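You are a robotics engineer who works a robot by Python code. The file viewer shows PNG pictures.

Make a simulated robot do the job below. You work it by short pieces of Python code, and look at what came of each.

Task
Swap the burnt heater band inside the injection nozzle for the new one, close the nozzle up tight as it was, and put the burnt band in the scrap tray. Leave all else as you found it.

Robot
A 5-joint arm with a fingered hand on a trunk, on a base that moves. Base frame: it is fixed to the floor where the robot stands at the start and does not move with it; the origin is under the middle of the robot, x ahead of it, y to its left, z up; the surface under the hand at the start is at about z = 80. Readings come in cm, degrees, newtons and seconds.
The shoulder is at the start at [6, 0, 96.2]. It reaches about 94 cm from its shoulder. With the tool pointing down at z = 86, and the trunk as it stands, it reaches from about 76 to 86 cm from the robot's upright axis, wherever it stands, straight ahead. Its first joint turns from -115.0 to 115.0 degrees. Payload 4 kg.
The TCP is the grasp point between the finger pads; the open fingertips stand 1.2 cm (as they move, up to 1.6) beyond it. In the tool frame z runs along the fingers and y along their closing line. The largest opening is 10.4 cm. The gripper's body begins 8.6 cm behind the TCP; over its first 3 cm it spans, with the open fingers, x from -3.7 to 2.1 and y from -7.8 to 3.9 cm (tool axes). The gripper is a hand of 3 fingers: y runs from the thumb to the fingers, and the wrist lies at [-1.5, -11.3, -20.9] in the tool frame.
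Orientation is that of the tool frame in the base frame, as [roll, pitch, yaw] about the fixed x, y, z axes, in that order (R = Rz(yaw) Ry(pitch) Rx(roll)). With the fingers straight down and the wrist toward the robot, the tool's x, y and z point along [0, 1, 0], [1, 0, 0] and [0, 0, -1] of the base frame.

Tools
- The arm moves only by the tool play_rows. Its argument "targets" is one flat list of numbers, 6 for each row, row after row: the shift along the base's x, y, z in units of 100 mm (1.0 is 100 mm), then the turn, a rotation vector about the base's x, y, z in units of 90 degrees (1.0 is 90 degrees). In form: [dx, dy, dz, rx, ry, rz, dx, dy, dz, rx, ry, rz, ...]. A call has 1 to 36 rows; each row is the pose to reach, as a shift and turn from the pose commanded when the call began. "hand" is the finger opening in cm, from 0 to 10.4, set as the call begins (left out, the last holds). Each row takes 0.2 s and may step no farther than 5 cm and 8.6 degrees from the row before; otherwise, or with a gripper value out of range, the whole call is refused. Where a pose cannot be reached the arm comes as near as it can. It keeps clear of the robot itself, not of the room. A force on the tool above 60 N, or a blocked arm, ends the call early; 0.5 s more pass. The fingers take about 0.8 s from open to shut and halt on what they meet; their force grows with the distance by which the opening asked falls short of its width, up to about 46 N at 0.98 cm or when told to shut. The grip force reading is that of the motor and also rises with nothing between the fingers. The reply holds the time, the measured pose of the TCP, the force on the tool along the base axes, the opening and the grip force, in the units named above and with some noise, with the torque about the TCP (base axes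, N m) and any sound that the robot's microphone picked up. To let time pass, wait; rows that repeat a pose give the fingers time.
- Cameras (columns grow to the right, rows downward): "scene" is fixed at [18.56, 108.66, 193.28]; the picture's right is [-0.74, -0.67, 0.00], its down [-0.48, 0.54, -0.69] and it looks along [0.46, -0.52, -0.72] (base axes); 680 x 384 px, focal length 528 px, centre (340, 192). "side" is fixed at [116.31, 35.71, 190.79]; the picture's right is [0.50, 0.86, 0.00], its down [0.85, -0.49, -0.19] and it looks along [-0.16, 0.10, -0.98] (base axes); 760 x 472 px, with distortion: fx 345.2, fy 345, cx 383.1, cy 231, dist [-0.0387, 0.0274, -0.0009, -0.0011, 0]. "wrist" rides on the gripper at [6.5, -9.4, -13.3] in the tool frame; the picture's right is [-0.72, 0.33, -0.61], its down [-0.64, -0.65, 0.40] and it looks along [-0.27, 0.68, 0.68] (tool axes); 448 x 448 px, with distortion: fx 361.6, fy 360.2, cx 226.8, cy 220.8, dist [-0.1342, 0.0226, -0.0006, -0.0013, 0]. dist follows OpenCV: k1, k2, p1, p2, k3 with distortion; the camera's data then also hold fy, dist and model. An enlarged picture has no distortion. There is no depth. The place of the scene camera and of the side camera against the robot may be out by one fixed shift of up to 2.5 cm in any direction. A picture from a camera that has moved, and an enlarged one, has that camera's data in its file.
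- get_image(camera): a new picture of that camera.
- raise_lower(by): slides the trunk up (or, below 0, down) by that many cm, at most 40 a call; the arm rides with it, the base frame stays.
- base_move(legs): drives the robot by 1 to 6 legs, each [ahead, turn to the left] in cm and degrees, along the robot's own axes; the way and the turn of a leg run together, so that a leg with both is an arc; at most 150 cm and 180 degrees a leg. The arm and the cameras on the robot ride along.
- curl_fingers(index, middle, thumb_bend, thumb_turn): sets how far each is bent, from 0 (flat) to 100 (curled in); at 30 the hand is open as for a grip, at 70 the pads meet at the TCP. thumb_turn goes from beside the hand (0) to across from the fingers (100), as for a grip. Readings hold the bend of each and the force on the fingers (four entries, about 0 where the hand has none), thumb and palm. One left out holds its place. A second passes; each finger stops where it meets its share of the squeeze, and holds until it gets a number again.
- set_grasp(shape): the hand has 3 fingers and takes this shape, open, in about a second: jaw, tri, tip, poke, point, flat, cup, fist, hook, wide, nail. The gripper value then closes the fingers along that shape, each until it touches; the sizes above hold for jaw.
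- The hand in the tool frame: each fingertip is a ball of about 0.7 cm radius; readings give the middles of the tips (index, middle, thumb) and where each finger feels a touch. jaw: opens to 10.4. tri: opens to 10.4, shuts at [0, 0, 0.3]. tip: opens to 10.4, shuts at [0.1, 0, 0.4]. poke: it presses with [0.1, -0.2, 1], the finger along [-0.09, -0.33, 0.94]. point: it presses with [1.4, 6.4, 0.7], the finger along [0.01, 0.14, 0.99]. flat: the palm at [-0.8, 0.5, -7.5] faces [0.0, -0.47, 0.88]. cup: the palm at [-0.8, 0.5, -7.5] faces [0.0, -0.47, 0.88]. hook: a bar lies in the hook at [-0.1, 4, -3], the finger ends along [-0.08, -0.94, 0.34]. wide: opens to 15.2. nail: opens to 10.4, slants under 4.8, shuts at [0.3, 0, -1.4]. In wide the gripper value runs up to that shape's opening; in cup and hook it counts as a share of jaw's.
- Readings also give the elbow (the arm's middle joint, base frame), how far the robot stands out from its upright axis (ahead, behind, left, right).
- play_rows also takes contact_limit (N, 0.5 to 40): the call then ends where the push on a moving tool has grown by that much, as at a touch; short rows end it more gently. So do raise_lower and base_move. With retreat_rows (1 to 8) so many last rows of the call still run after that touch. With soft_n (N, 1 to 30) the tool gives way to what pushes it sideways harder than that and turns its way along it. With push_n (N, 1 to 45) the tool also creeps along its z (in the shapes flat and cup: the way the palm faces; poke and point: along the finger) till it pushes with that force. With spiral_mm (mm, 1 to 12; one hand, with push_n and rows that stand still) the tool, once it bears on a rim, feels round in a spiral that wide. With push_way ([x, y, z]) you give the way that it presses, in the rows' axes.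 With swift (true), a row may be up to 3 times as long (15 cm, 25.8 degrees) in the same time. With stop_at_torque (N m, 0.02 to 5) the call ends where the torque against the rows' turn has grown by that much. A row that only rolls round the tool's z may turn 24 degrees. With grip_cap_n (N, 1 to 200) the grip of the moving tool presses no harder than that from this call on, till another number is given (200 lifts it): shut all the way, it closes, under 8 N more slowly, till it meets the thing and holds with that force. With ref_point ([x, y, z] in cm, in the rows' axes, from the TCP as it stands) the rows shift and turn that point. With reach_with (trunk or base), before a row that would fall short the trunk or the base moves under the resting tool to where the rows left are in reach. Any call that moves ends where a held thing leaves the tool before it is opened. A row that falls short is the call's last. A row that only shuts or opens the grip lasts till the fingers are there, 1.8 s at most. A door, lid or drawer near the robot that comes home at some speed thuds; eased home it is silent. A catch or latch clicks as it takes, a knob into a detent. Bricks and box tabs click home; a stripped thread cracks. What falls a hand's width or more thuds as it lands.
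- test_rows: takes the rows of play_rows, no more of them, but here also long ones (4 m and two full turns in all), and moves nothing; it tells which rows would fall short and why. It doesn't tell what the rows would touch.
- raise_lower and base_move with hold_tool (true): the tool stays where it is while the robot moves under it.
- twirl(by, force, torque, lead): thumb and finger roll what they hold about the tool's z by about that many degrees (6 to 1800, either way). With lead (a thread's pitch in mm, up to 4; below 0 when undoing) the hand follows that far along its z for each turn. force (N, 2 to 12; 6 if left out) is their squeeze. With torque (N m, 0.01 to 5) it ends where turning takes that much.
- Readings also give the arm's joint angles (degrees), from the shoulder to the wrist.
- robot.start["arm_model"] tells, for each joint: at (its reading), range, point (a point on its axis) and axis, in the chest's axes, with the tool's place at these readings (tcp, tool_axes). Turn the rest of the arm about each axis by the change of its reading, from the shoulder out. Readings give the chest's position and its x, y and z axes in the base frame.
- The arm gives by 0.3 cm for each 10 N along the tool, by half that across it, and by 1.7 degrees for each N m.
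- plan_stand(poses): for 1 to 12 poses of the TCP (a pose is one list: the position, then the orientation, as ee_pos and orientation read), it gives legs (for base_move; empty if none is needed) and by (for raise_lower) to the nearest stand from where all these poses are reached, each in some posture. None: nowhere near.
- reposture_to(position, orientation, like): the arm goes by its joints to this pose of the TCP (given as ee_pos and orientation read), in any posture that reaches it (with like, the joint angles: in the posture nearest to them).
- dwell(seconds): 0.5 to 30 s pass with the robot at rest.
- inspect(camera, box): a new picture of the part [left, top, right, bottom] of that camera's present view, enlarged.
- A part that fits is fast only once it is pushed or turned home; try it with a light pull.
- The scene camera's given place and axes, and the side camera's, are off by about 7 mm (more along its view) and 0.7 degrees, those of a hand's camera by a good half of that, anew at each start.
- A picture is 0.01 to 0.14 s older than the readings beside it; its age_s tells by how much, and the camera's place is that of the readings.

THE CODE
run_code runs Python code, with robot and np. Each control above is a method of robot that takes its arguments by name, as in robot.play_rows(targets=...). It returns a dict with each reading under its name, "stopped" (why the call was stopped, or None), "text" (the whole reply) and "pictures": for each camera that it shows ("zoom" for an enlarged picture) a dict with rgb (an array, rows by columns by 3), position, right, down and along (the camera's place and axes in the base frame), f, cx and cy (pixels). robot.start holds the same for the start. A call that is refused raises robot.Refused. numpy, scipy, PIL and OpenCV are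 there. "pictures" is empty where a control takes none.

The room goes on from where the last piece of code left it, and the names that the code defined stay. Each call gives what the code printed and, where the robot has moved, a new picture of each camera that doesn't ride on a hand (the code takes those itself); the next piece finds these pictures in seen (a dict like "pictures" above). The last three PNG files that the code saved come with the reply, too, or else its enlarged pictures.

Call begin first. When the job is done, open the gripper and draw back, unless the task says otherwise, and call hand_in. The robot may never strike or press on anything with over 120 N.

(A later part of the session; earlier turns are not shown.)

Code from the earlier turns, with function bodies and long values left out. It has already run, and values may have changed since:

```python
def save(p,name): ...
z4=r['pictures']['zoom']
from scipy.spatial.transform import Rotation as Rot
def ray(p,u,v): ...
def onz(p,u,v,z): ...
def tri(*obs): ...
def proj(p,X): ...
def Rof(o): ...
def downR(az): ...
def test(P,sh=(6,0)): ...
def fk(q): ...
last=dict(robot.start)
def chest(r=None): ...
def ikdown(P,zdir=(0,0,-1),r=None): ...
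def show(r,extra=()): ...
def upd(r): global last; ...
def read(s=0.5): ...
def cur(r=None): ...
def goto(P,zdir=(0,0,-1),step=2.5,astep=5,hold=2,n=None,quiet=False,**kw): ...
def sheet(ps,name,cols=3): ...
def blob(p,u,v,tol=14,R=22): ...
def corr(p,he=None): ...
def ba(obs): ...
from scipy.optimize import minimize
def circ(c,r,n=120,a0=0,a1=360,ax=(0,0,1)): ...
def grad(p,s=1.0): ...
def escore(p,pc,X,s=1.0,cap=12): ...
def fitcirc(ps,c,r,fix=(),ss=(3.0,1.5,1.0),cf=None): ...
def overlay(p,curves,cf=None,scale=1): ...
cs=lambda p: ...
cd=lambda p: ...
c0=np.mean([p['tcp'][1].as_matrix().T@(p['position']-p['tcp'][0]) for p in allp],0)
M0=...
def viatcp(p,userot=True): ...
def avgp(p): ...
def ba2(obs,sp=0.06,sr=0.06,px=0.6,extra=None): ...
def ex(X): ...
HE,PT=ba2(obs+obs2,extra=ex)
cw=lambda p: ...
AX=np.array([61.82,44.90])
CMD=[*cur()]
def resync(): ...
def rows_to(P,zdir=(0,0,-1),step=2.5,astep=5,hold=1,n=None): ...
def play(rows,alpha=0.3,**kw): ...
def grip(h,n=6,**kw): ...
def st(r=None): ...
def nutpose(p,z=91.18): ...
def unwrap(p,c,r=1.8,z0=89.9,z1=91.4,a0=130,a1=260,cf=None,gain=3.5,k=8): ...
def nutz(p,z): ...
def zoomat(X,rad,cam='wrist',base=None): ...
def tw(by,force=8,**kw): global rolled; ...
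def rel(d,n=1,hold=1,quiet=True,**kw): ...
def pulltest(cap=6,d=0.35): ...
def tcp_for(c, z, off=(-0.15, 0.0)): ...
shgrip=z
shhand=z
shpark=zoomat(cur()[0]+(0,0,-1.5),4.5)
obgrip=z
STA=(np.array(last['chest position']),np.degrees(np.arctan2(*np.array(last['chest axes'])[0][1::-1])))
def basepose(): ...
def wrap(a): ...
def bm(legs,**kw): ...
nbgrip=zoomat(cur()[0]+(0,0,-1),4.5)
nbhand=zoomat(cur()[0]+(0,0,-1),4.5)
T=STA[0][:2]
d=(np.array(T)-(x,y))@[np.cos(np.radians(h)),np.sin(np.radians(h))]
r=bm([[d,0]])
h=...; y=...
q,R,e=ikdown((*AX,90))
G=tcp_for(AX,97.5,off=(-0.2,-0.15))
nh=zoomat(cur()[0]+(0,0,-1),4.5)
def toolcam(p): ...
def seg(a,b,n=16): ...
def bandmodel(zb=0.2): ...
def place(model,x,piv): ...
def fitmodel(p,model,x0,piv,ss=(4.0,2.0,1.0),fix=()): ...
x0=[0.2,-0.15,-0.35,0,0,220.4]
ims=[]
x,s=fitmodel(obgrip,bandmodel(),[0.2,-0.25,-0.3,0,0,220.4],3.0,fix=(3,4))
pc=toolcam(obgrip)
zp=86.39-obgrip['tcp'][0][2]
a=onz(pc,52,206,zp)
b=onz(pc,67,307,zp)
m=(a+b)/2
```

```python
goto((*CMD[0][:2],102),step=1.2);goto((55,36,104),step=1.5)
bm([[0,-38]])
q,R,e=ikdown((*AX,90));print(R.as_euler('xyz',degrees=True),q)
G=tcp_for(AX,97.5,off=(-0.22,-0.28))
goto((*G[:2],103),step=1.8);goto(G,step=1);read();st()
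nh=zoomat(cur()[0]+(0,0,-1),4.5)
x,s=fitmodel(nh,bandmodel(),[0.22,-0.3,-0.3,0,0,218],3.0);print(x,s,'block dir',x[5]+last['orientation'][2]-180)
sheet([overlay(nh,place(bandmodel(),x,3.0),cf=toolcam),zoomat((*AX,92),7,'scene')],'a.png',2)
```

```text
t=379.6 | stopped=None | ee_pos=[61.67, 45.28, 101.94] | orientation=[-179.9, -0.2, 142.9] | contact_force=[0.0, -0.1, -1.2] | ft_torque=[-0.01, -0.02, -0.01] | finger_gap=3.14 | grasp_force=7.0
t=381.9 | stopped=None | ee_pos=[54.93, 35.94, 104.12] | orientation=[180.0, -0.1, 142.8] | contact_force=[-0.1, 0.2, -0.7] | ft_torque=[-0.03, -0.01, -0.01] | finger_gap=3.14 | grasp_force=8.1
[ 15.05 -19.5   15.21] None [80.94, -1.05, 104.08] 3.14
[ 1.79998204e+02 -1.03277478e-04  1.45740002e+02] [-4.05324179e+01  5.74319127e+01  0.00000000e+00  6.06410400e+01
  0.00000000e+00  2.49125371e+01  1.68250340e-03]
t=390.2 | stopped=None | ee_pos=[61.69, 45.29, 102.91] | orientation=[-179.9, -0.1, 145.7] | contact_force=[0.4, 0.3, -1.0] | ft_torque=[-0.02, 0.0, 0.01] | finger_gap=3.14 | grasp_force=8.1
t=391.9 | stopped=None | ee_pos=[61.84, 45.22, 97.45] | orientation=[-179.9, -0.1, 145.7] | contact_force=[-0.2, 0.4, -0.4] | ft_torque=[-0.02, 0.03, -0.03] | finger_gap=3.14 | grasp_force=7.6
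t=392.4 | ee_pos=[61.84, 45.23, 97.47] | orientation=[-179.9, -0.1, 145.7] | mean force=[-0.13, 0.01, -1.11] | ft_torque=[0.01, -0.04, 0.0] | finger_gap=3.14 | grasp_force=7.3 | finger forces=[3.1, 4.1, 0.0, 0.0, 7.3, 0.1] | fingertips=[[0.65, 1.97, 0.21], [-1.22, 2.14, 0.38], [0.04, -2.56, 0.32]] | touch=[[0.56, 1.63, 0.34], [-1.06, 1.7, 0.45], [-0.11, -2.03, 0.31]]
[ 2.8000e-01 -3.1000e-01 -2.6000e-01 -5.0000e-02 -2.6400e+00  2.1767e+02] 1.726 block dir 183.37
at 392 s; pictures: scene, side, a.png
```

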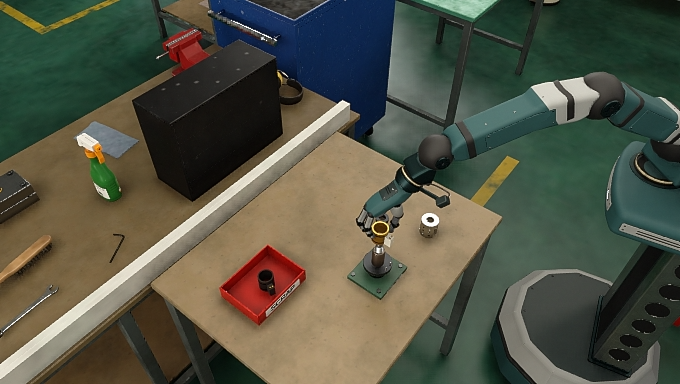

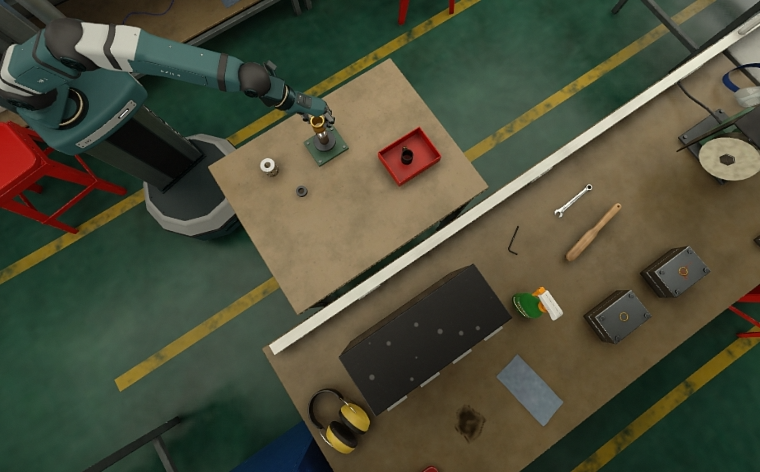

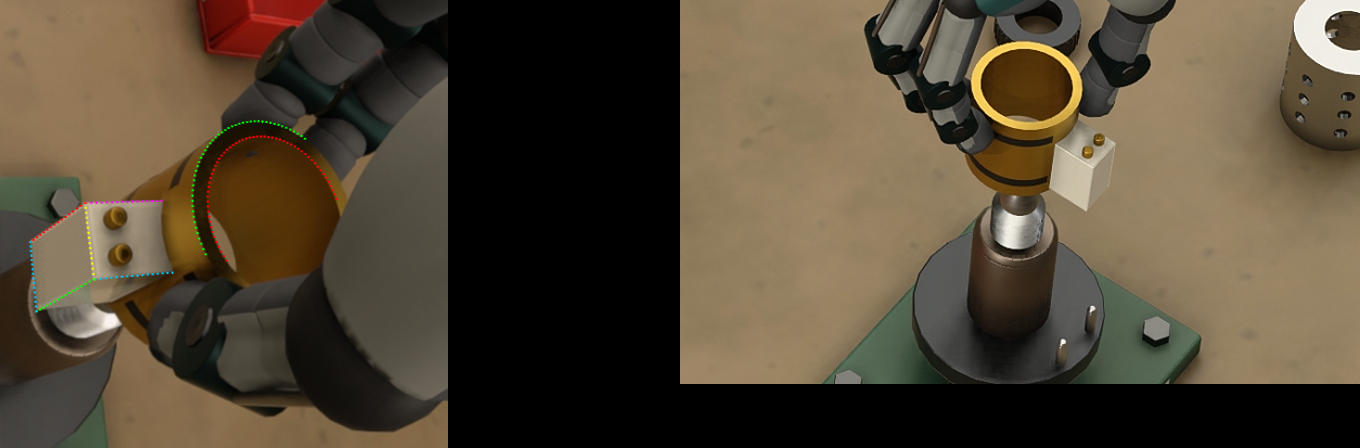

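```python
G=tcp_for(AX,93.8,off=(-0.38,-0.28))
r=goto(G,step=0.4,contact_limit=3);read();st()
s0=zoomat((*AX,90),5,'scene');w0=zoomat(cur()[0]+(0,0,-1.5),5)
x,s=fitmodel(w0,bandmodel(),x,3.0);print(x,s,'block dir',x[5]+last['orientation'][2]-180)
if not r['stopped']:
    r=goto((*G[:2],91.8),step=0.15,contact_limit=3);read();st()
s1=zoomat((*AX,89),5,'scene');w1=zoomat(cur()[0]+(0,0,-1.5),5)
x,s=fitmodel(w1,bandmodel(),x,3.0);print(x,s,'block dir',x[5]+last['orientation'][2]-180)
sheet([s0,s1,w0,w1],'a.png',2)
```

```text
t=395.0 | stopped=None | ee_pos=[61.83, 45.36, 93.74] | orientation=[-179.9, -0.2, 145.7] | contact_force=[0.5, 0.1, -0.7] | ft_torque=[-0.03, -0.02, 0.03] | finger_gap=3.13 | grasp_force=7.9
t=395.5 | ee_pos=[61.83, 45.36, 93.75] | orientation=[-179.9, -0.2, 145.7] | mean force=[-0.02, -0.1, -0.97] | ft_torque=[-0.05, -0.01, -0.02] | finger_gap=3.13 | grasp_force=8.4 | finger forces=[3.7, 3.7, 0.0, 0.1, 7.1, 0.0] | fingertips=[[0.57, 1.98, 0.46], [-1.15, 2.1, 0.45], [0.04, -2.56, 0.32]] | touch=[[0.35, 1.55, 0.27], [-1.06, 1.73, 0.42], [-0.08, -2.02, 0.32]]
[  0.27  -0.31  -0.28  -0.34  -2.94 216.73] 1.821 block dir 182.42999999999995
t=398.9 | stopped=None | ee_pos=[61.49, 45.45, 91.8] | orientation=[-179.9, -0.2, 145.7] | contact_force=[-0.9, -0.8, -0.6] | ft_torque=[0.03, 0.01, -0.04] | finger_gap=3.02 | grasp_force=7.9
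t=399.4 | ee_pos=[61.49, 45.45, 91.79] | orientation=[-179.9, -0.2, 145.7] | mean force=[-0.74, -0.35, -0.43] | ft_torque=[0.0, 0.03, -0.01] | finger_gap=3.05 | grasp_force=8.2 | finger forces=[3.9, 3.5, 0.0, 0.0, 8.1, 0.0] | fingertips=[[0.67, 1.97, 0.39], [-1.15, 2.1, 0.45], [0.04, -2.56, 0.32]] | touch=[[0.44, 1.54, 0.44], [-1.07, 1.71, 0.35], [-0.12, -1.99, 0.3]]
[  0.3   -0.33  -0.27  -0.92  -2.84 217.71] 1.843 block dir 183.40999999999997
at 399 s; pictures: scene, side, a.png
```

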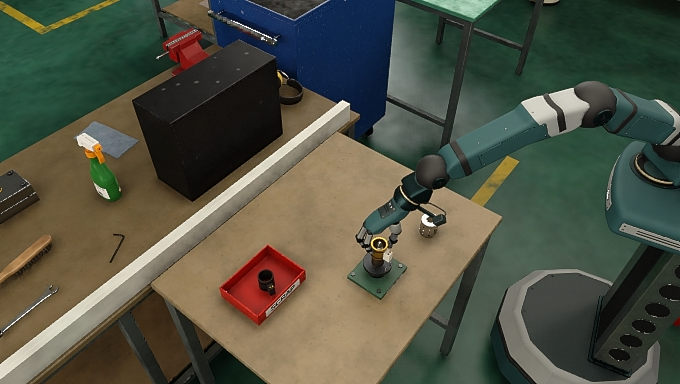

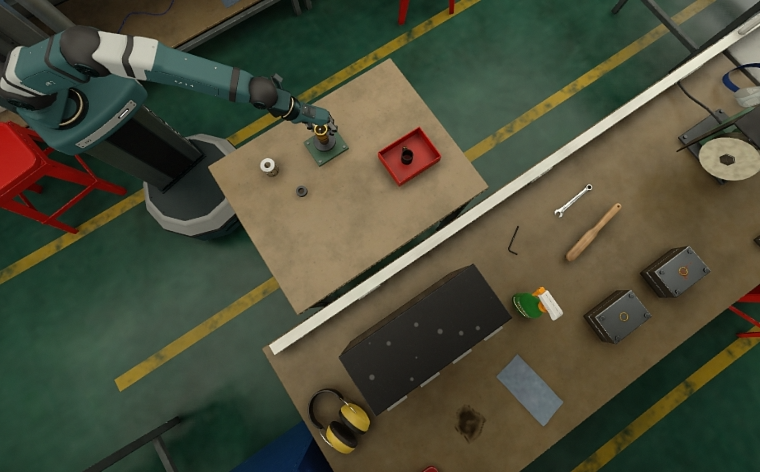

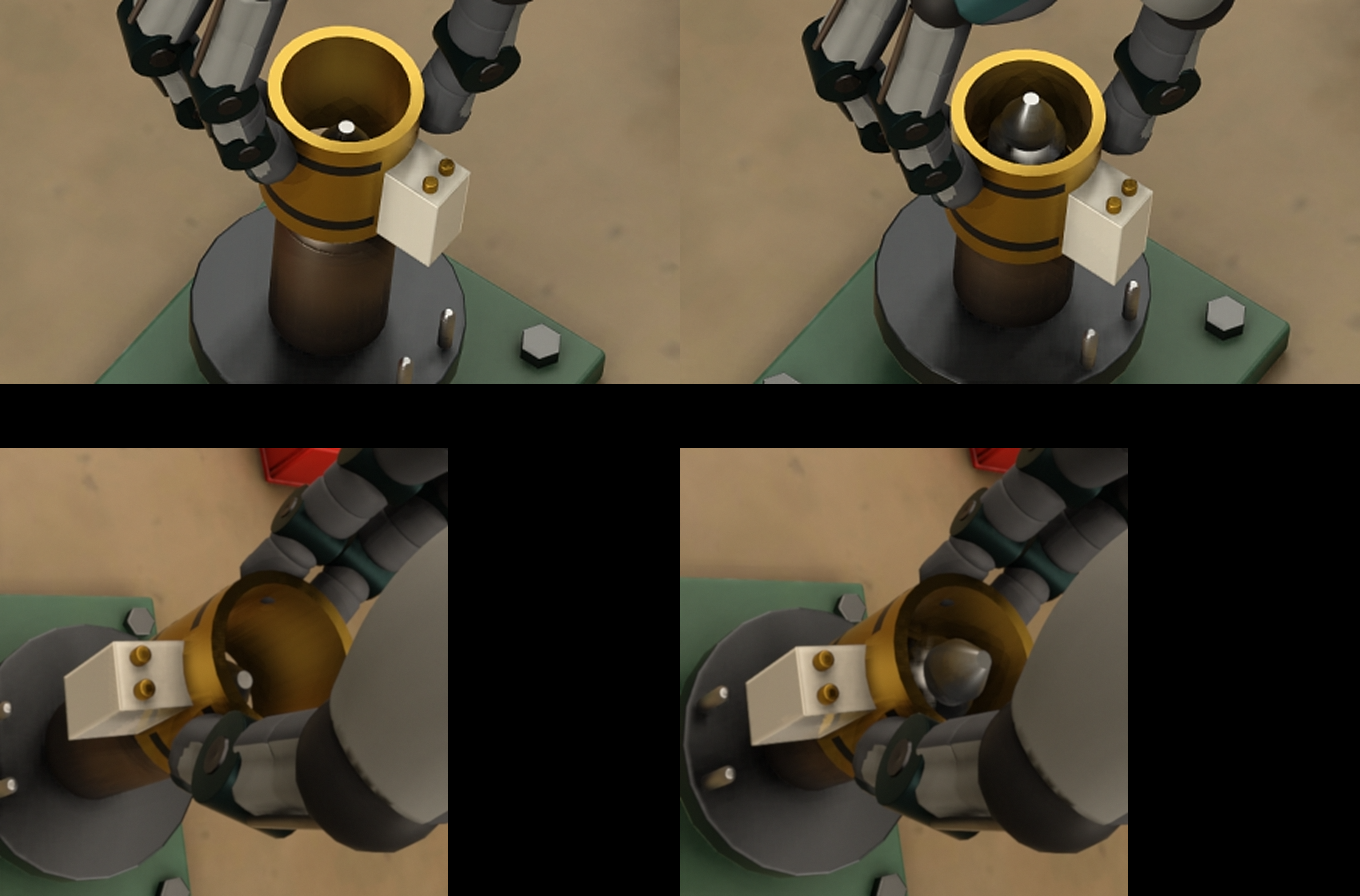

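```python
G=tcp_for(AX,89.9,off=(-0.3,-0.24));print(G,CMD[0])
r=goto(G,step=0.15,contact_limit=3,alpha=0);read();st()
s1=zoomat((*AX,88),4.5,'scene');w1=zoomat(cur()[0]+(0,0,-2),5)
x,s=fitmodel(w1,bandmodel(),x,3.0);print(x,s,'block dir',x[5]+last['orientation'][2]-180)
ms=place(bandmodel(),x,3.0);e=ms[-1];zp=86.39-last['ee_pos'][2];print('block bottom',e[:,2].mean(),'pin top',zp)
foot=place([np.vstack([seg((1.9,.7,.2),(3.47,.7,.2)),seg((1.9,-.7,.2),(3.47,-.7,.2))])],x,3.0)[0];foot[:,2]=zp
sheet([overlay(w1,[foot],cf=toolcam,scale=1.6),s1],'a.png',2)
```

```text
[61.70722402 45.26726227 89.9       ] [61.61151621 45.37674557 91.8       ]
t=402.6 | stopped=None | ee_pos=[61.63, 45.23, 89.97] | orientation=[-180.0, 0.2, 146.1] | contact_force=[-0.6, 1.1, -0.3] | ft_torque=[-0.01, 0.0, 0.01] | finger_gap=3.05 | grasp_force=8.4
t=403.1 | ee_pos=[61.63, 45.23, 89.97] | orientation=[-180.0, 0.2, 146.1] | mean force=[-1.2, 0.39, -0.42] | ft_torque=[0.02, 0.01, 0.0] | finger_gap=3.05 | grasp_force=8.4 | finger forces=[4.4, 3.1, 0.0, 0.1, 7.5, 0.1] | fingertips=[[0.67, 1.97, 0.39], [-1.15, 2.1, 0.45], [0.04, -2.56, 0.32]] | touch=[[0.39, 1.59, 0.44], [-1.05, 1.72, 0.4], [-0.04, -1.95, 0.35]]
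[ 2.6000e-01 -3.8000e-01 -2.1000e-01 -3.1000e-01 -5.4000e-01  2.1681e+02] 1.753 block dir 182.90999999999997
block bottom -3.0247695159851173 pin top -3.5799999999999983
at 403 s; pictures: scene, side, a.png
```

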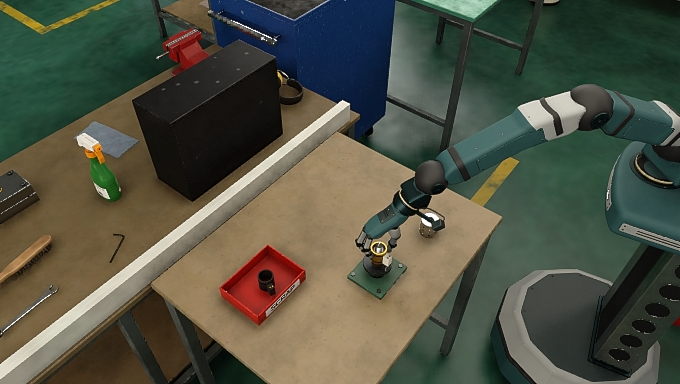

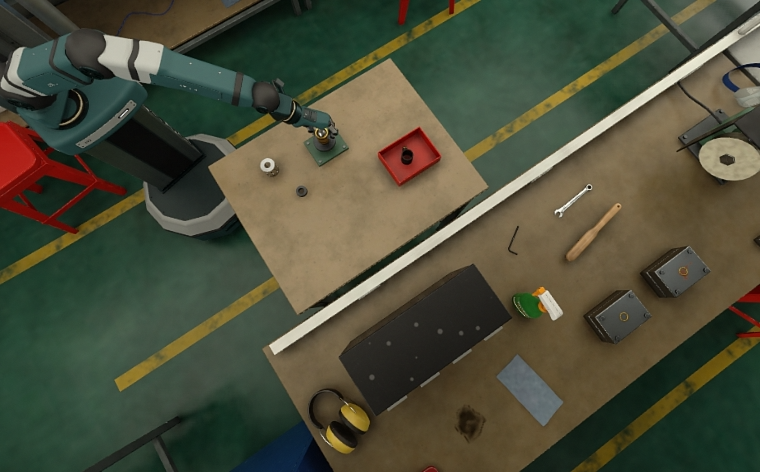

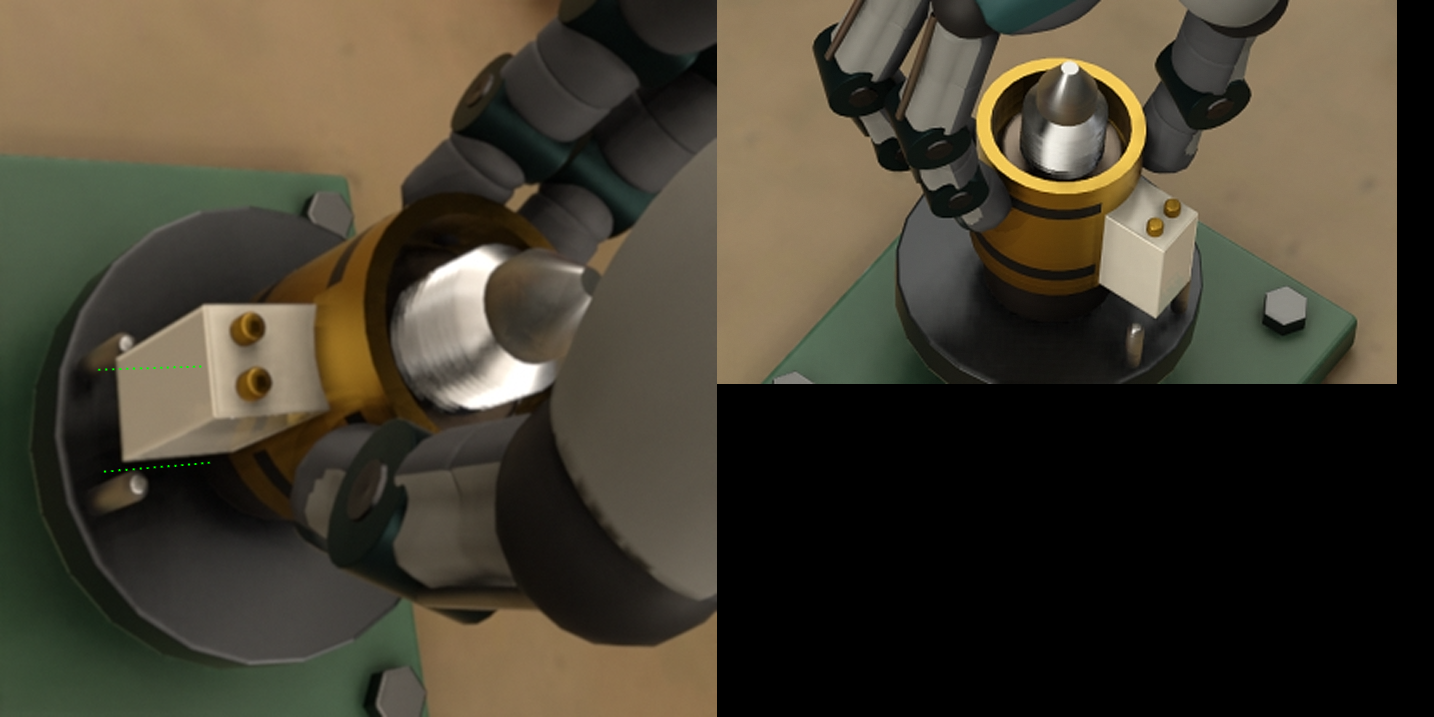

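```python
P=CMD[0]+(-0.06,0,0)
r=goto((*P[:2],87.7),step=0.1,hold=0,contact_limit=4,alpha=0);read();st()
s1=zoomat((*AX,88),4.5,'scene');w1=zoomat(cur()[0]+(0,0,-1),5)
x,s=fitmodel(w1,bandmodel(),x,3.0);print(x,s,'block dir',x[5]+last['orientation'][2]-180,'bottom z',last['ee_pos'][2]+x[2]-3)
sheet([w1,s1],'a.png',2)
```

```text
t=407.6 | stopped=stopped in row 20: the force on the tool changed by as much as was asked; the commanded pose now lies on the row's line, as far along as the tool got | ee_pos=[61.53, 45.1, 88.25] | orientation=[-180.0, 0.2, 146.1] | contact_force=[0.1, 0.4, 0.3] | ft_torque=[0.04, 0.02, 0.0] | finger_gap=3.05 | grasp_force=7.5
t=408.1 | ee_pos=[61.53, 45.1, 88.25] | orientation=[-180.0, 0.2, 146.1] | mean force=[-0.29, -0.48, 1.17] | ft_torque=[-0.02, -0.02, 0.02] | finger_gap=3.05 | grasp_force=8.1 | finger forces=[4.1, 3.1, 0.0, 0.1, 7.4, 0.0] | fingertips=[[0.67, 1.97, 0.39], [-0.96, 2.12, 0.4], [0.1, -2.61, 0.31]] | touch=[[0.47, 1.6, 0.39], [-1.08, 1.71, 0.41], [0.01, -2.0, 0.29]]
[ 1.7000e-01 -5.2000e-01  1.3000e-01  1.5800e+00 -1.0800e+00  2.1641e+02] 1.724 block dir 182.51 bottom z 85.38
at 408 s; pictures: scene, side, a.png
```

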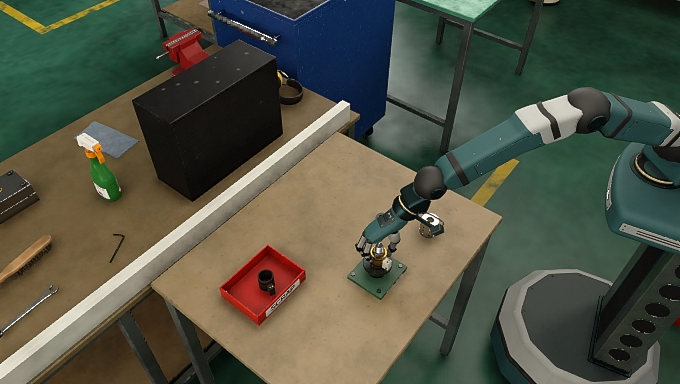

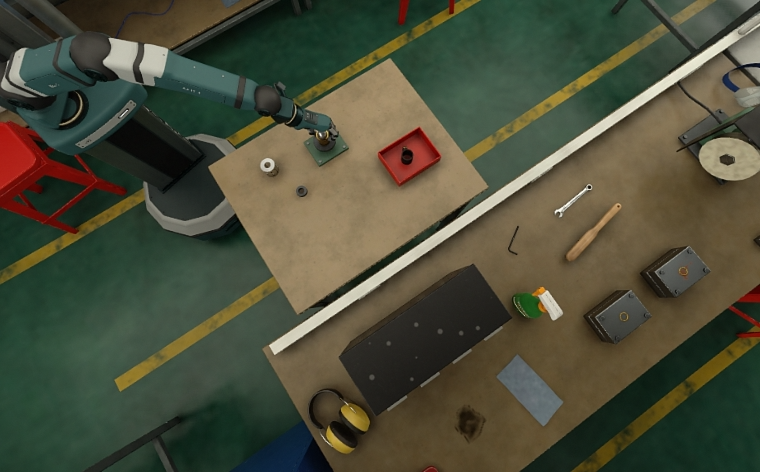

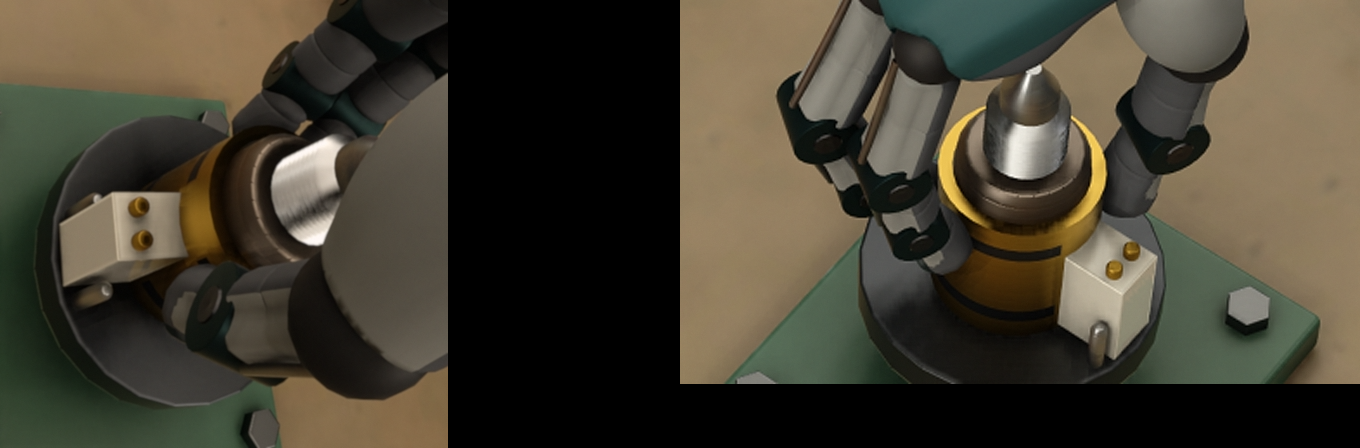

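```python
s1=zoomat((*AX,87),3.5,'scene')
print(proj(cs(s1),[PT['P1'],PT['P2']]))
print(proj(cs(z4),[PT['P1'],PT['P2']]),'old seen at (408,203.5),(421,189)')
cv=[np.array([PT['P1'],PT['P2']]),circ((*AX,84.83),1.96,40),circ((*AX,88.88),1.96,40)]
w1=zoomat((60.5,44.8,86.5),3.2)
sheet([overlay(s1,cv,cf=cs,scale=1.5),overlay(w1,cv,cf=cw,scale=1.5)],'a.png',1)
```

```text
[[471.47864709 255.68268232]
 [493.22291201 231.79653376]]
[[405.9422383  204.64366174]
 [418.11896654 191.26748458]] old seen at (408,203.5),(421,189)
at 408 s; pictures: a.png
```

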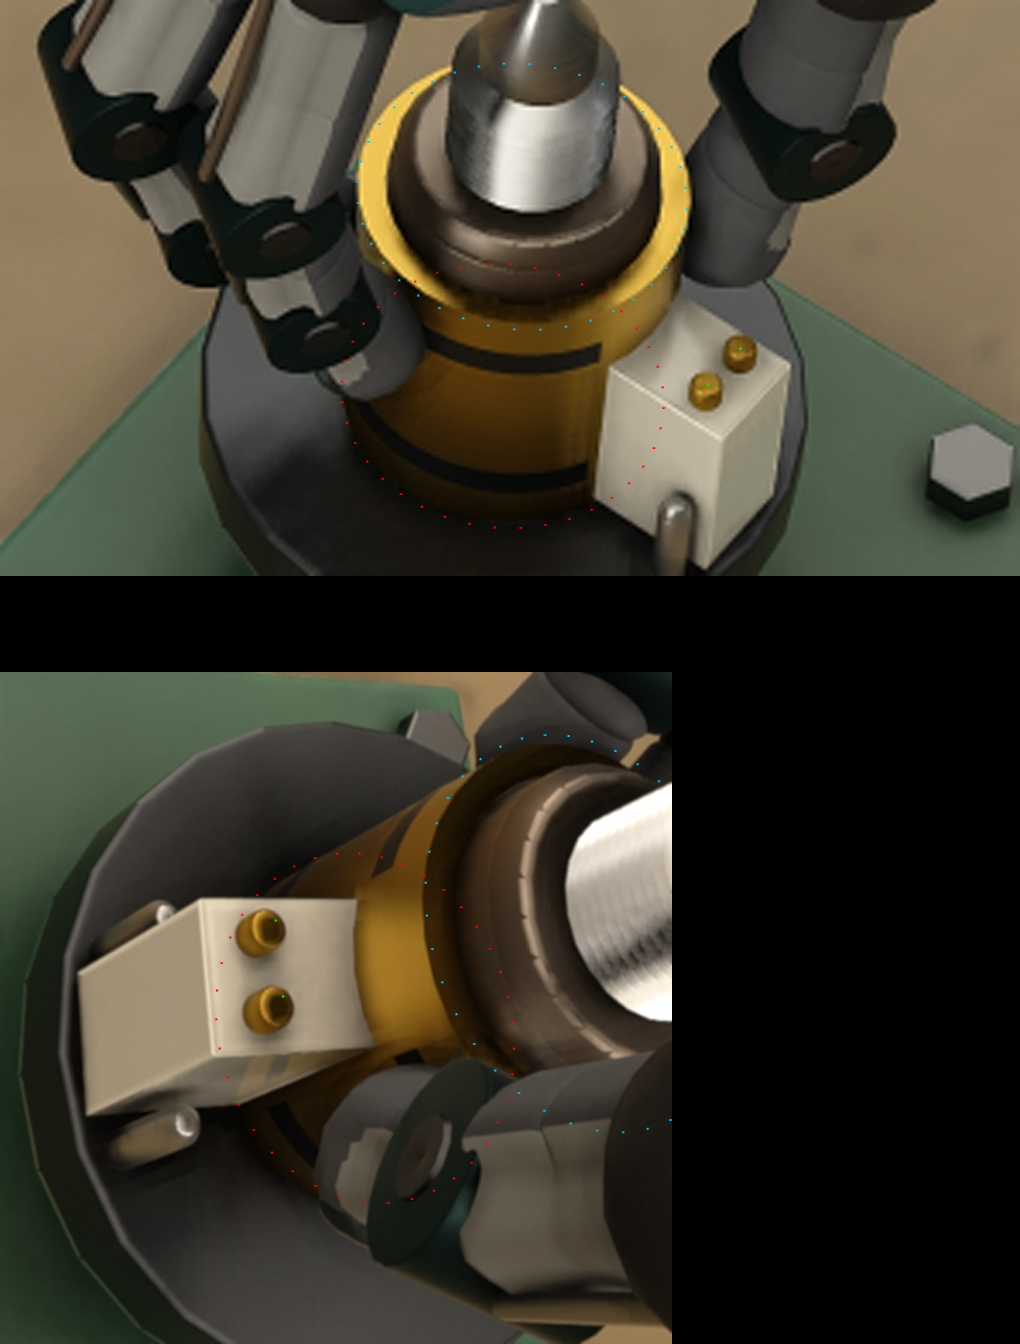

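```python
grip(5.8,n=6);st()
goto((*CMD[0][:2],97),step=0.8)
nbs=[]
for P in [(61.8,44.9,98),(56,39,97),(60,38,97)]:
    goto(P,hand=8);read();nbs.append(zoomat((*AX,88),5.2))
print(fitcirc(nbs,(*AX,88.88),1.96,fix=(3,),cf=cw))
s1=zoomat((*AX,88),4,'scene')
sheet([overlay(p,cv,cf=cw) for p in nbs],'a.png',3);save(s1,'b.png')
```

```text
t=410.2 | ee_pos=[61.53, 45.12, 88.21] | orientation=[-180.0, 0.2, 146.1] | mean force=[0.04, 0.04, 0.17] | ft_torque=[-0.01, 0.0, -0.01] | finger_gap=5.75 | grasp_force=0.0 | finger forces=[0.0, 0.0, 0.0, 0.0, 0.0, 0.2] | fingertips=[[0.54, 3.52, 0.34], [-1.11, 3.55, 0.48], [-0.05, -3.78, 0.3]]
t=412.9 | stopped=None | ee_pos=[61.69, 45.13, 97.09] | orientation=[-179.9, 0.2, 146.1] | contact_force=[0.3, 0.4, 0.1] | ft_torque=[0.04, -0.01, 0.02] | finger_gap=5.75 | grasp_force=0.0
t=413.7 | stopped=None | ee_pos=[61.81, 45.07, 98.1] | orientation=[-179.9, -0.2, 145.8] | contact_force=[-1.0, 0.8, -1.1] | ft_torque=[0.01, -0.03, 0.0] | finger_gap=8.01 | grasp_force=0.0
t=415.6 | stopped=None | ee_pos=[56.09, 39.15, 96.95] | orientation=[179.8, -0.1, 146.7] | contact_force=[0.1, 0.7, 0.0] | ft_torque=[0.03, 0.01, 0.0] | finger_gap=8.09 | grasp_force=0.1
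t=417.1 | stopped=None | ee_pos=[60.03, 38.04, 97.09] | orientation=[179.9, 0.1, 143.8] | contact_force=[0.1, 0.1, -0.4] | ft_torque=[0.03, 0.01, 0.0] | finger_gap=8.09 | grasp_force=0.1
(array([61.741, 44.905, 89.011,  1.96 ]), np.float64(1.516))
at 418 s; pictures: scene, side, a.png, b.png
```

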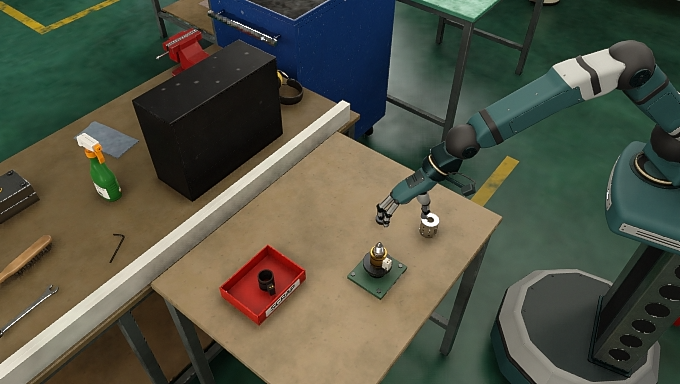

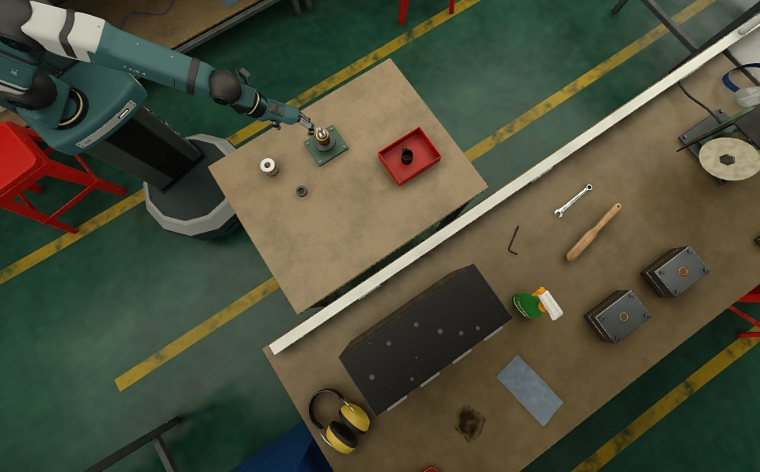

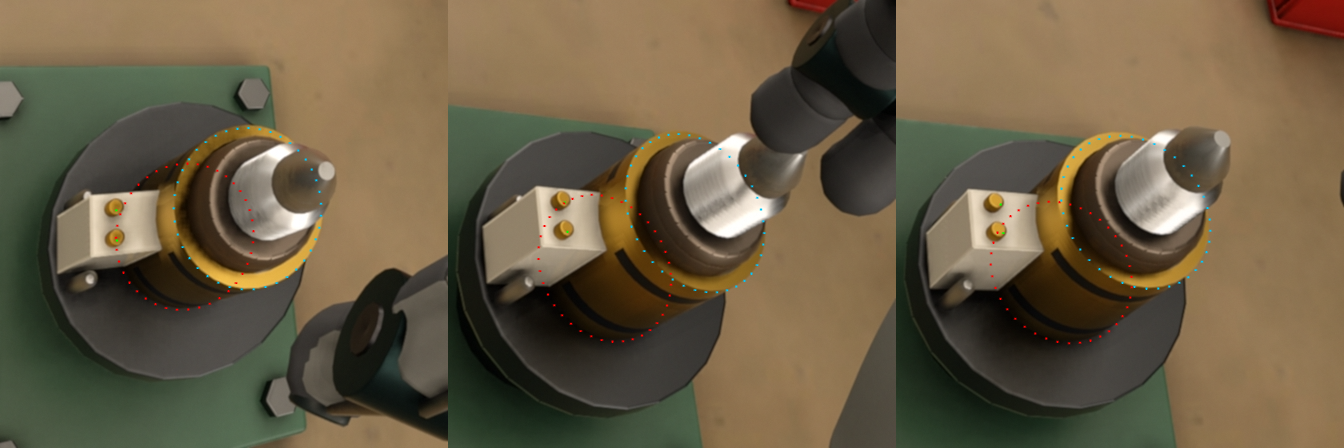

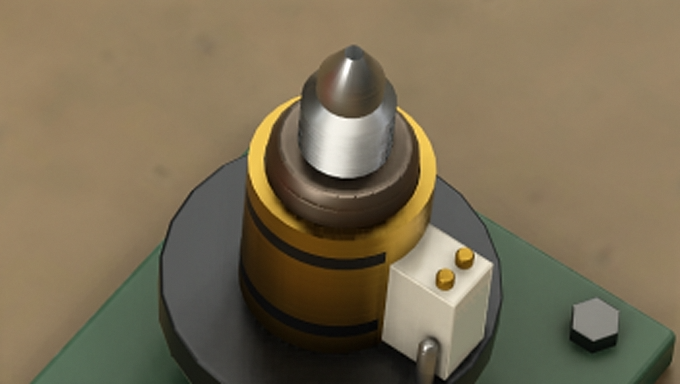

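```python
sv=[]
for P in [(54,22,97),(58,18,94),(60,25,93)]:
    goto(P,hand=9);read();sv.append(zoomat((60,24.8,83),4.5))
so,s=fitcirc(sv,(60.0,24.8,85.15),2.355,cf=cw);print(so,s)
si,s=fitcirc(sv,so[:3],1.15,cf=cw);print(si,s)
sheet(sv,'a.png',3)
```

```text
t=419.8 | stopped=None | ee_pos=[53.99, 22.03, 97.07] | orientation=[179.7, 0.0, 138.5] | contact_force=[-0.2, 0.0, 0.3] | ft_torque=[-0.01, -0.02, 0.02] | finger_gap=9.06 | grasp_force=0.0
t=421.5 | stopped=None | ee_pos=[58.1, 17.91, 94.06] | orientation=[-179.9, 0.0, 132.3] | contact_force=[-0.8, 0.1, 0.2] | ft_torque=[0.0, 0.0, -0.04] | finger_gap=9.06 | grasp_force=0.1
t=423.2 | stopped=None | ee_pos=[59.84, 25.01, 93.04] | orientation=[179.9, 0.1, 136.3] | contact_force=[0.5, 0.4, -0.6] | ft_torque=[-0.03, 0.0, -0.02] | finger_gap=9.06 | grasp_force=0.1
[60.052 24.638 84.956  2.355] 1.74
[60.076 24.648 84.925  1.073] 2.205
at 424 s; pictures: scene, side, a.png
```

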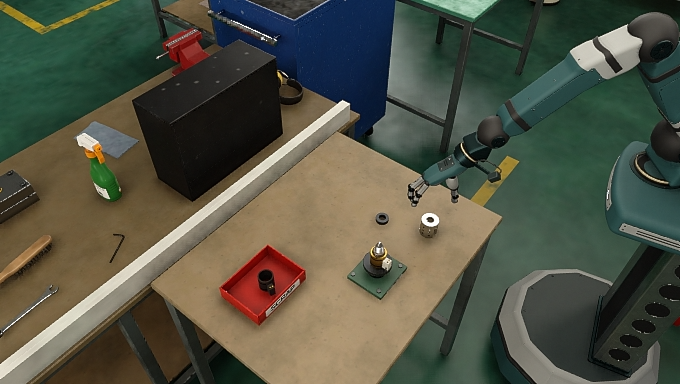

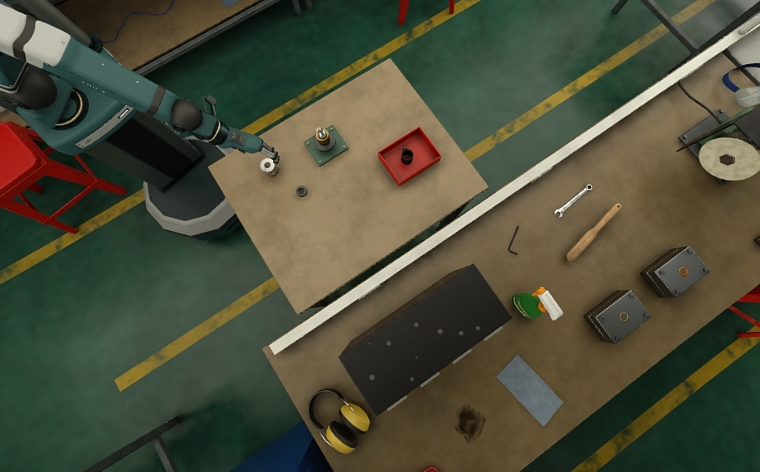

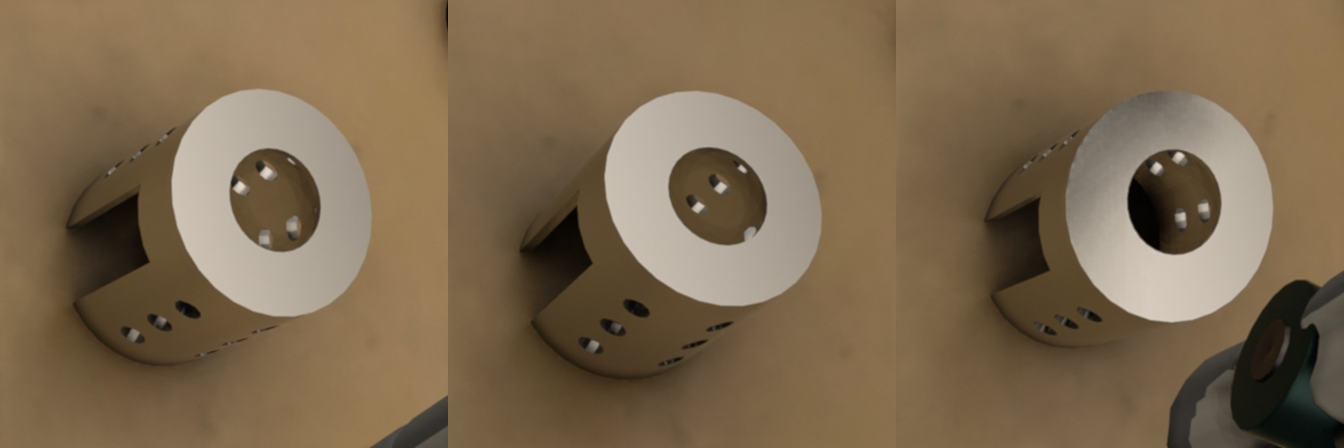

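```python
cor=[[(140,185),(150,262),(67,227),(75,303)],[(580,192),(592,264),(521,249),(532,322)],[(1040,195),(1050,270),(986,219),(991,296)]]
K=[tri(*[(cw(sv[i]),cor[i][j][0]-448*i,cor[i][j][1]) for i in range(3)]) for j in range(4)]
for k in K: print(k,np.degrees(np.arctan2(k[0][1]-so[1],k[0][0]-so[0]))%360,np.linalg.norm(k[0][:2]-so[:2]))
K=np.array([k[0] for k in K]);m=K.mean(0);sdir=np.degrees(np.arctan2(m[1]-so[1],m[0]-so[0]))%360
yp=ikdown((*so[:2],84))[1].as_euler('xyz',degrees=True)[2];yn=ikdown((*AX,89))[1].as_euler('xyz',degrees=True)[2]
print('slot dir',sdir,'width',np.linalg.norm(K[0]-K[1]),np.linalg.norm(K[2]-K[3]),'at nozzle',sdir+yn-yp)
G=tcp_for(so[:2]+(0.01,0.0),83.95,off=(-0.17,-0.12))
goto((*G[:2],88),hand=6.8,step=1.2)
r=goto(G,step=0.4,contact_limit=4)
grip(0,n=10,grip_cap_n=9);read(1.5);st()
sg=zoomat(cur()[0]+(0,0,-1.5),4.5);sheet([sg,shpark],'a.png',2)
```

```text
(array([57.9 , 25.54, 83.44]), [0.1, 0.07, 0.06]) 157.25925008961337 2.333389808840349
(array([57.86, 24.01, 83.38]), [0.07, 0.03, 0.04]) 195.9868145295007 2.2801859573289196
(array([58.03, 25.68, 79.75]), [0.06, 0.04, 0.04]) 152.73652916473569 2.2746973425051498
(array([57.86, 23.97, 79.9 ]), [0.08, 0.05, 0.04]) 196.9483130993595 2.2915252562431
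slot dir 175.66990495389072 width 1.5316984037335788 1.7249637677354284 at nozzle 185.54414462527777
t=425.3 | stopped=None | ee_pos=[60.03, 24.81, 87.96] | orientation=[179.9, 0.2, 136.2] | contact_force=[0.7, 0.1, 0.7] | ft_torque=[0.03, -0.02, 0.0] | finger_gap=6.82 | grasp_force=0.0
t=428.1 | stopped=None | ee_pos=[60.13, 24.9, 84.02] | orientation=[179.9, 0.1, 136.2] | contact_force=[-0.7, -0.7, 0.7] | ft_torque=[-0.03, -0.01, 0.0] | finger_gap=6.84 | grasp_force=0.2
t=433.2 | ee_pos=[60.13, 24.92, 84.01] | orientation=[179.8, 0.2, 136.2] | mean force=[0.25, 0.45, 0.49] | ft_torque=[-0.02, -0.02, 0.01] | finger_gap=3.76 | grasp_force=9.3 | finger forces=[6.4, 3.8, 0.0, 0.0, 9.4, 0.1] | fingertips=[[0.56, 2.51, 0.41], [-1.14, 2.41, 0.51], [-0.01, -3.01, 0.32]] | touch=[[0.51, 1.96, 0.34], [-1.03, 1.94, 0.43], [-0.08, -2.51, 0.31]]
at 433 s; pictures: scene, side, a.png
```

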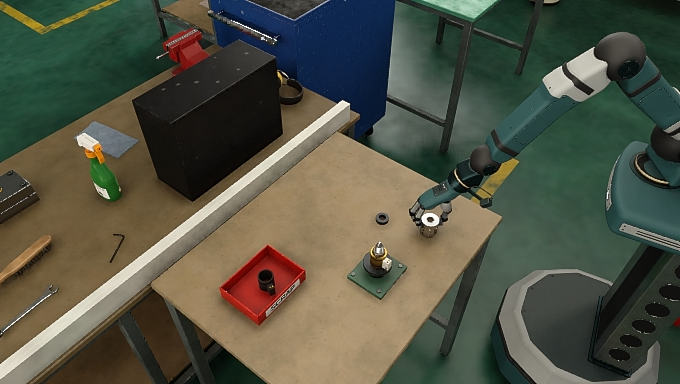

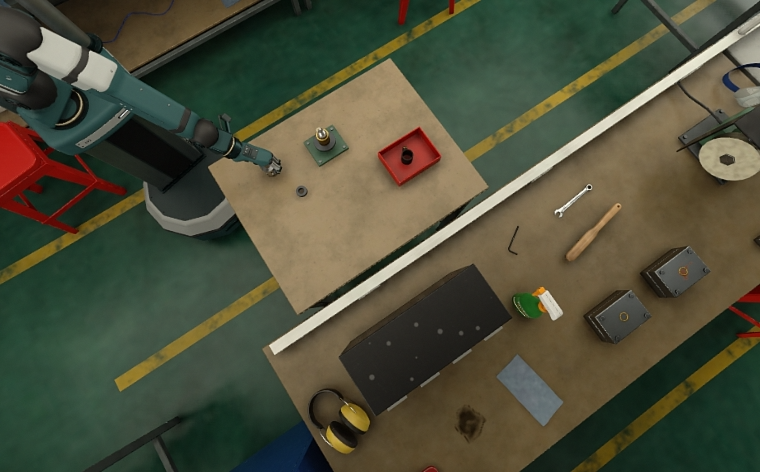

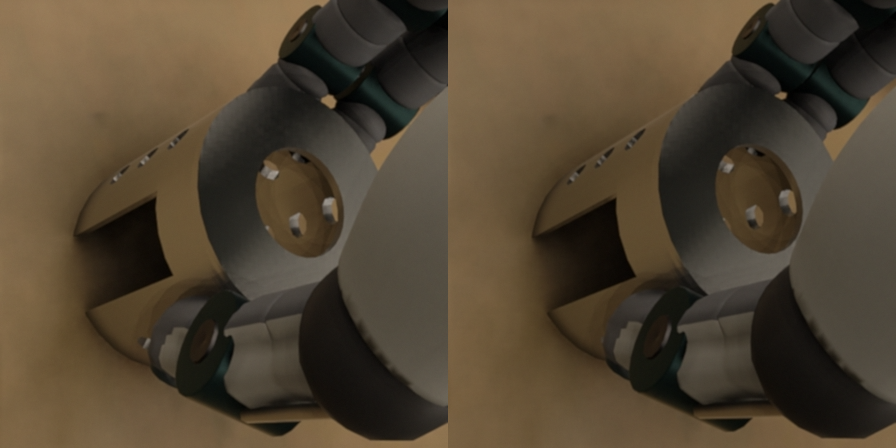

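```python
def shmodel():
    H=5.15;t=3.6;w=0.86;xs=np.sqrt(2.355**2-w*w);a=np.degrees(np.arcsin(w/2.355))
    return [circ((0,0,H),2.355,60,-130,30),circ((0,0,H),1.08,40),circ((0,0,t),2.355,14,-a,a),
      seg((xs,w,0),(xs,w,t)),seg((xs,-w,0),(xs,-w,t)),circ((0,0,0),2.355,14,-a-28,-a)]
r=rel((0,0,2.0),n=8,hold=2,alpha=0);st()
goto((*CMD[0][:2],100),step=1.2)
G=tcp_for(AX,99,off=(-0.22,-0.22))
goto((*G[:2],100),step=1.2);goto(G,step=0.5);read();st()
sh=zoomat(cur()[0]+(0,0,-1.5),4.5);ims=[]
for p in (shgrip,shhand,sg,sh):
    xs_,s=fitmodel(p,shmodel(),[0.2,-0.2,-0.3,0,0,220],3.7);print(xs_,s,'slot dir',xs_[5]+p['tcp'][1].as_euler('xyz',degrees=True)[2]-180);ims.append(overlay(p,place(shmodel(),xs_,3.7),cf=toolcam))
sheet(ims,'a.png',2);save(zoomat((*AX,92),8,'scene'),'b.png')
```

```text
t=435.4 | ee_pos=[60.06, 24.9, 85.99] | orientation=[179.9, 0.1, 136.2] | mean force=[-0.02, 0.22, -1.09] | ft_torque=[-0.02, 0.02, 0.0] | finger_gap=3.75 | grasp_force=9.3 | finger forces=[6.2, 3.5, 0.0, 0.0, 9.4, 0.1] | fingertips=[[0.56, 2.51, 0.41], [-1.19, 2.37, 0.48], [-0.01, -3.01, 0.32]] | touch=[[0.51, 1.91, 0.45], [-1.01, 1.94, 0.43], [-0.16, -2.47, 0.28]]
t=438.3 | stopped=None | ee_pos=[60.12, 24.78, 99.96] | orientation=[179.9, 0.2, 136.2] | contact_force=[0.9, -0.4, -1.9] | ft_torque=[-0.02, 0.03, 0.03] | finger_gap=3.69 | grasp_force=9.0
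t=442.5 | stopped=None | ee_pos=[61.78, 45.16, 99.94] | orientation=[-179.9, -0.1, 145.6] | contact_force=[-0.4, -0.2, -1.3] | ft_torque=[0.0, 0.03, 0.01] | finger_gap=3.77 | grasp_force=8.6
t=443.6 | stopped=None | ee_pos=[61.76, 45.37, 99.0] | orientation=[180.0, -0.1, 145.6] | contact_force=[0.0, -0.2, -1.5] | ft_torque=[-0.03, 0.03, 0.02] | finger_gap=3.73 | grasp_force=9.2
t=444.1 | ee_pos=[61.76, 45.37, 98.99] | orientation=[180.0, -0.1, 145.6] | mean force=[0.01, -0.3, -0.81] | ft_torque=[0.03, 0.03, 0.01] | finger_gap=3.73 | grasp_force=8.4 | finger forces=[5.8, 4.6, 0.0, 0.0, 9.5, 0.1] | fingertips=[[0.56, 2.51, 0.41], [-1.12, 2.41, 0.49], [-0.02, -3.0, 0.38]] | touch=[[0.53, 1.99, 0.38], [-0.82, 1.82, 0.36], [-0.14, -2.5, 0.28]]
[ 2.800e-01 -4.000e-02 -2.400e-01  2.140e+00 -1.980e+00  2.219e+02] 1.436 slot dir 185.0
[ 3.0000e-01 -1.0000e-02 -5.8000e-01  7.9000e-01  1.0000e+00  2.2851e+02] 1.382 slot dir 191.70999999999998
[ 2.8000e-01 -6.0000e-02 -6.4000e-01  7.4000e-01  8.0000e-02  2.2104e+02] 1.375 slot dir 177.24
[ 2.6000e-01 -1.0000e-01 -6.7000e-01  6.6000e-01  5.5000e-01  2.2628e+02] 1.387 slot dir 191.88
at 444 s; pictures: scene, side, a.png, b.png
```

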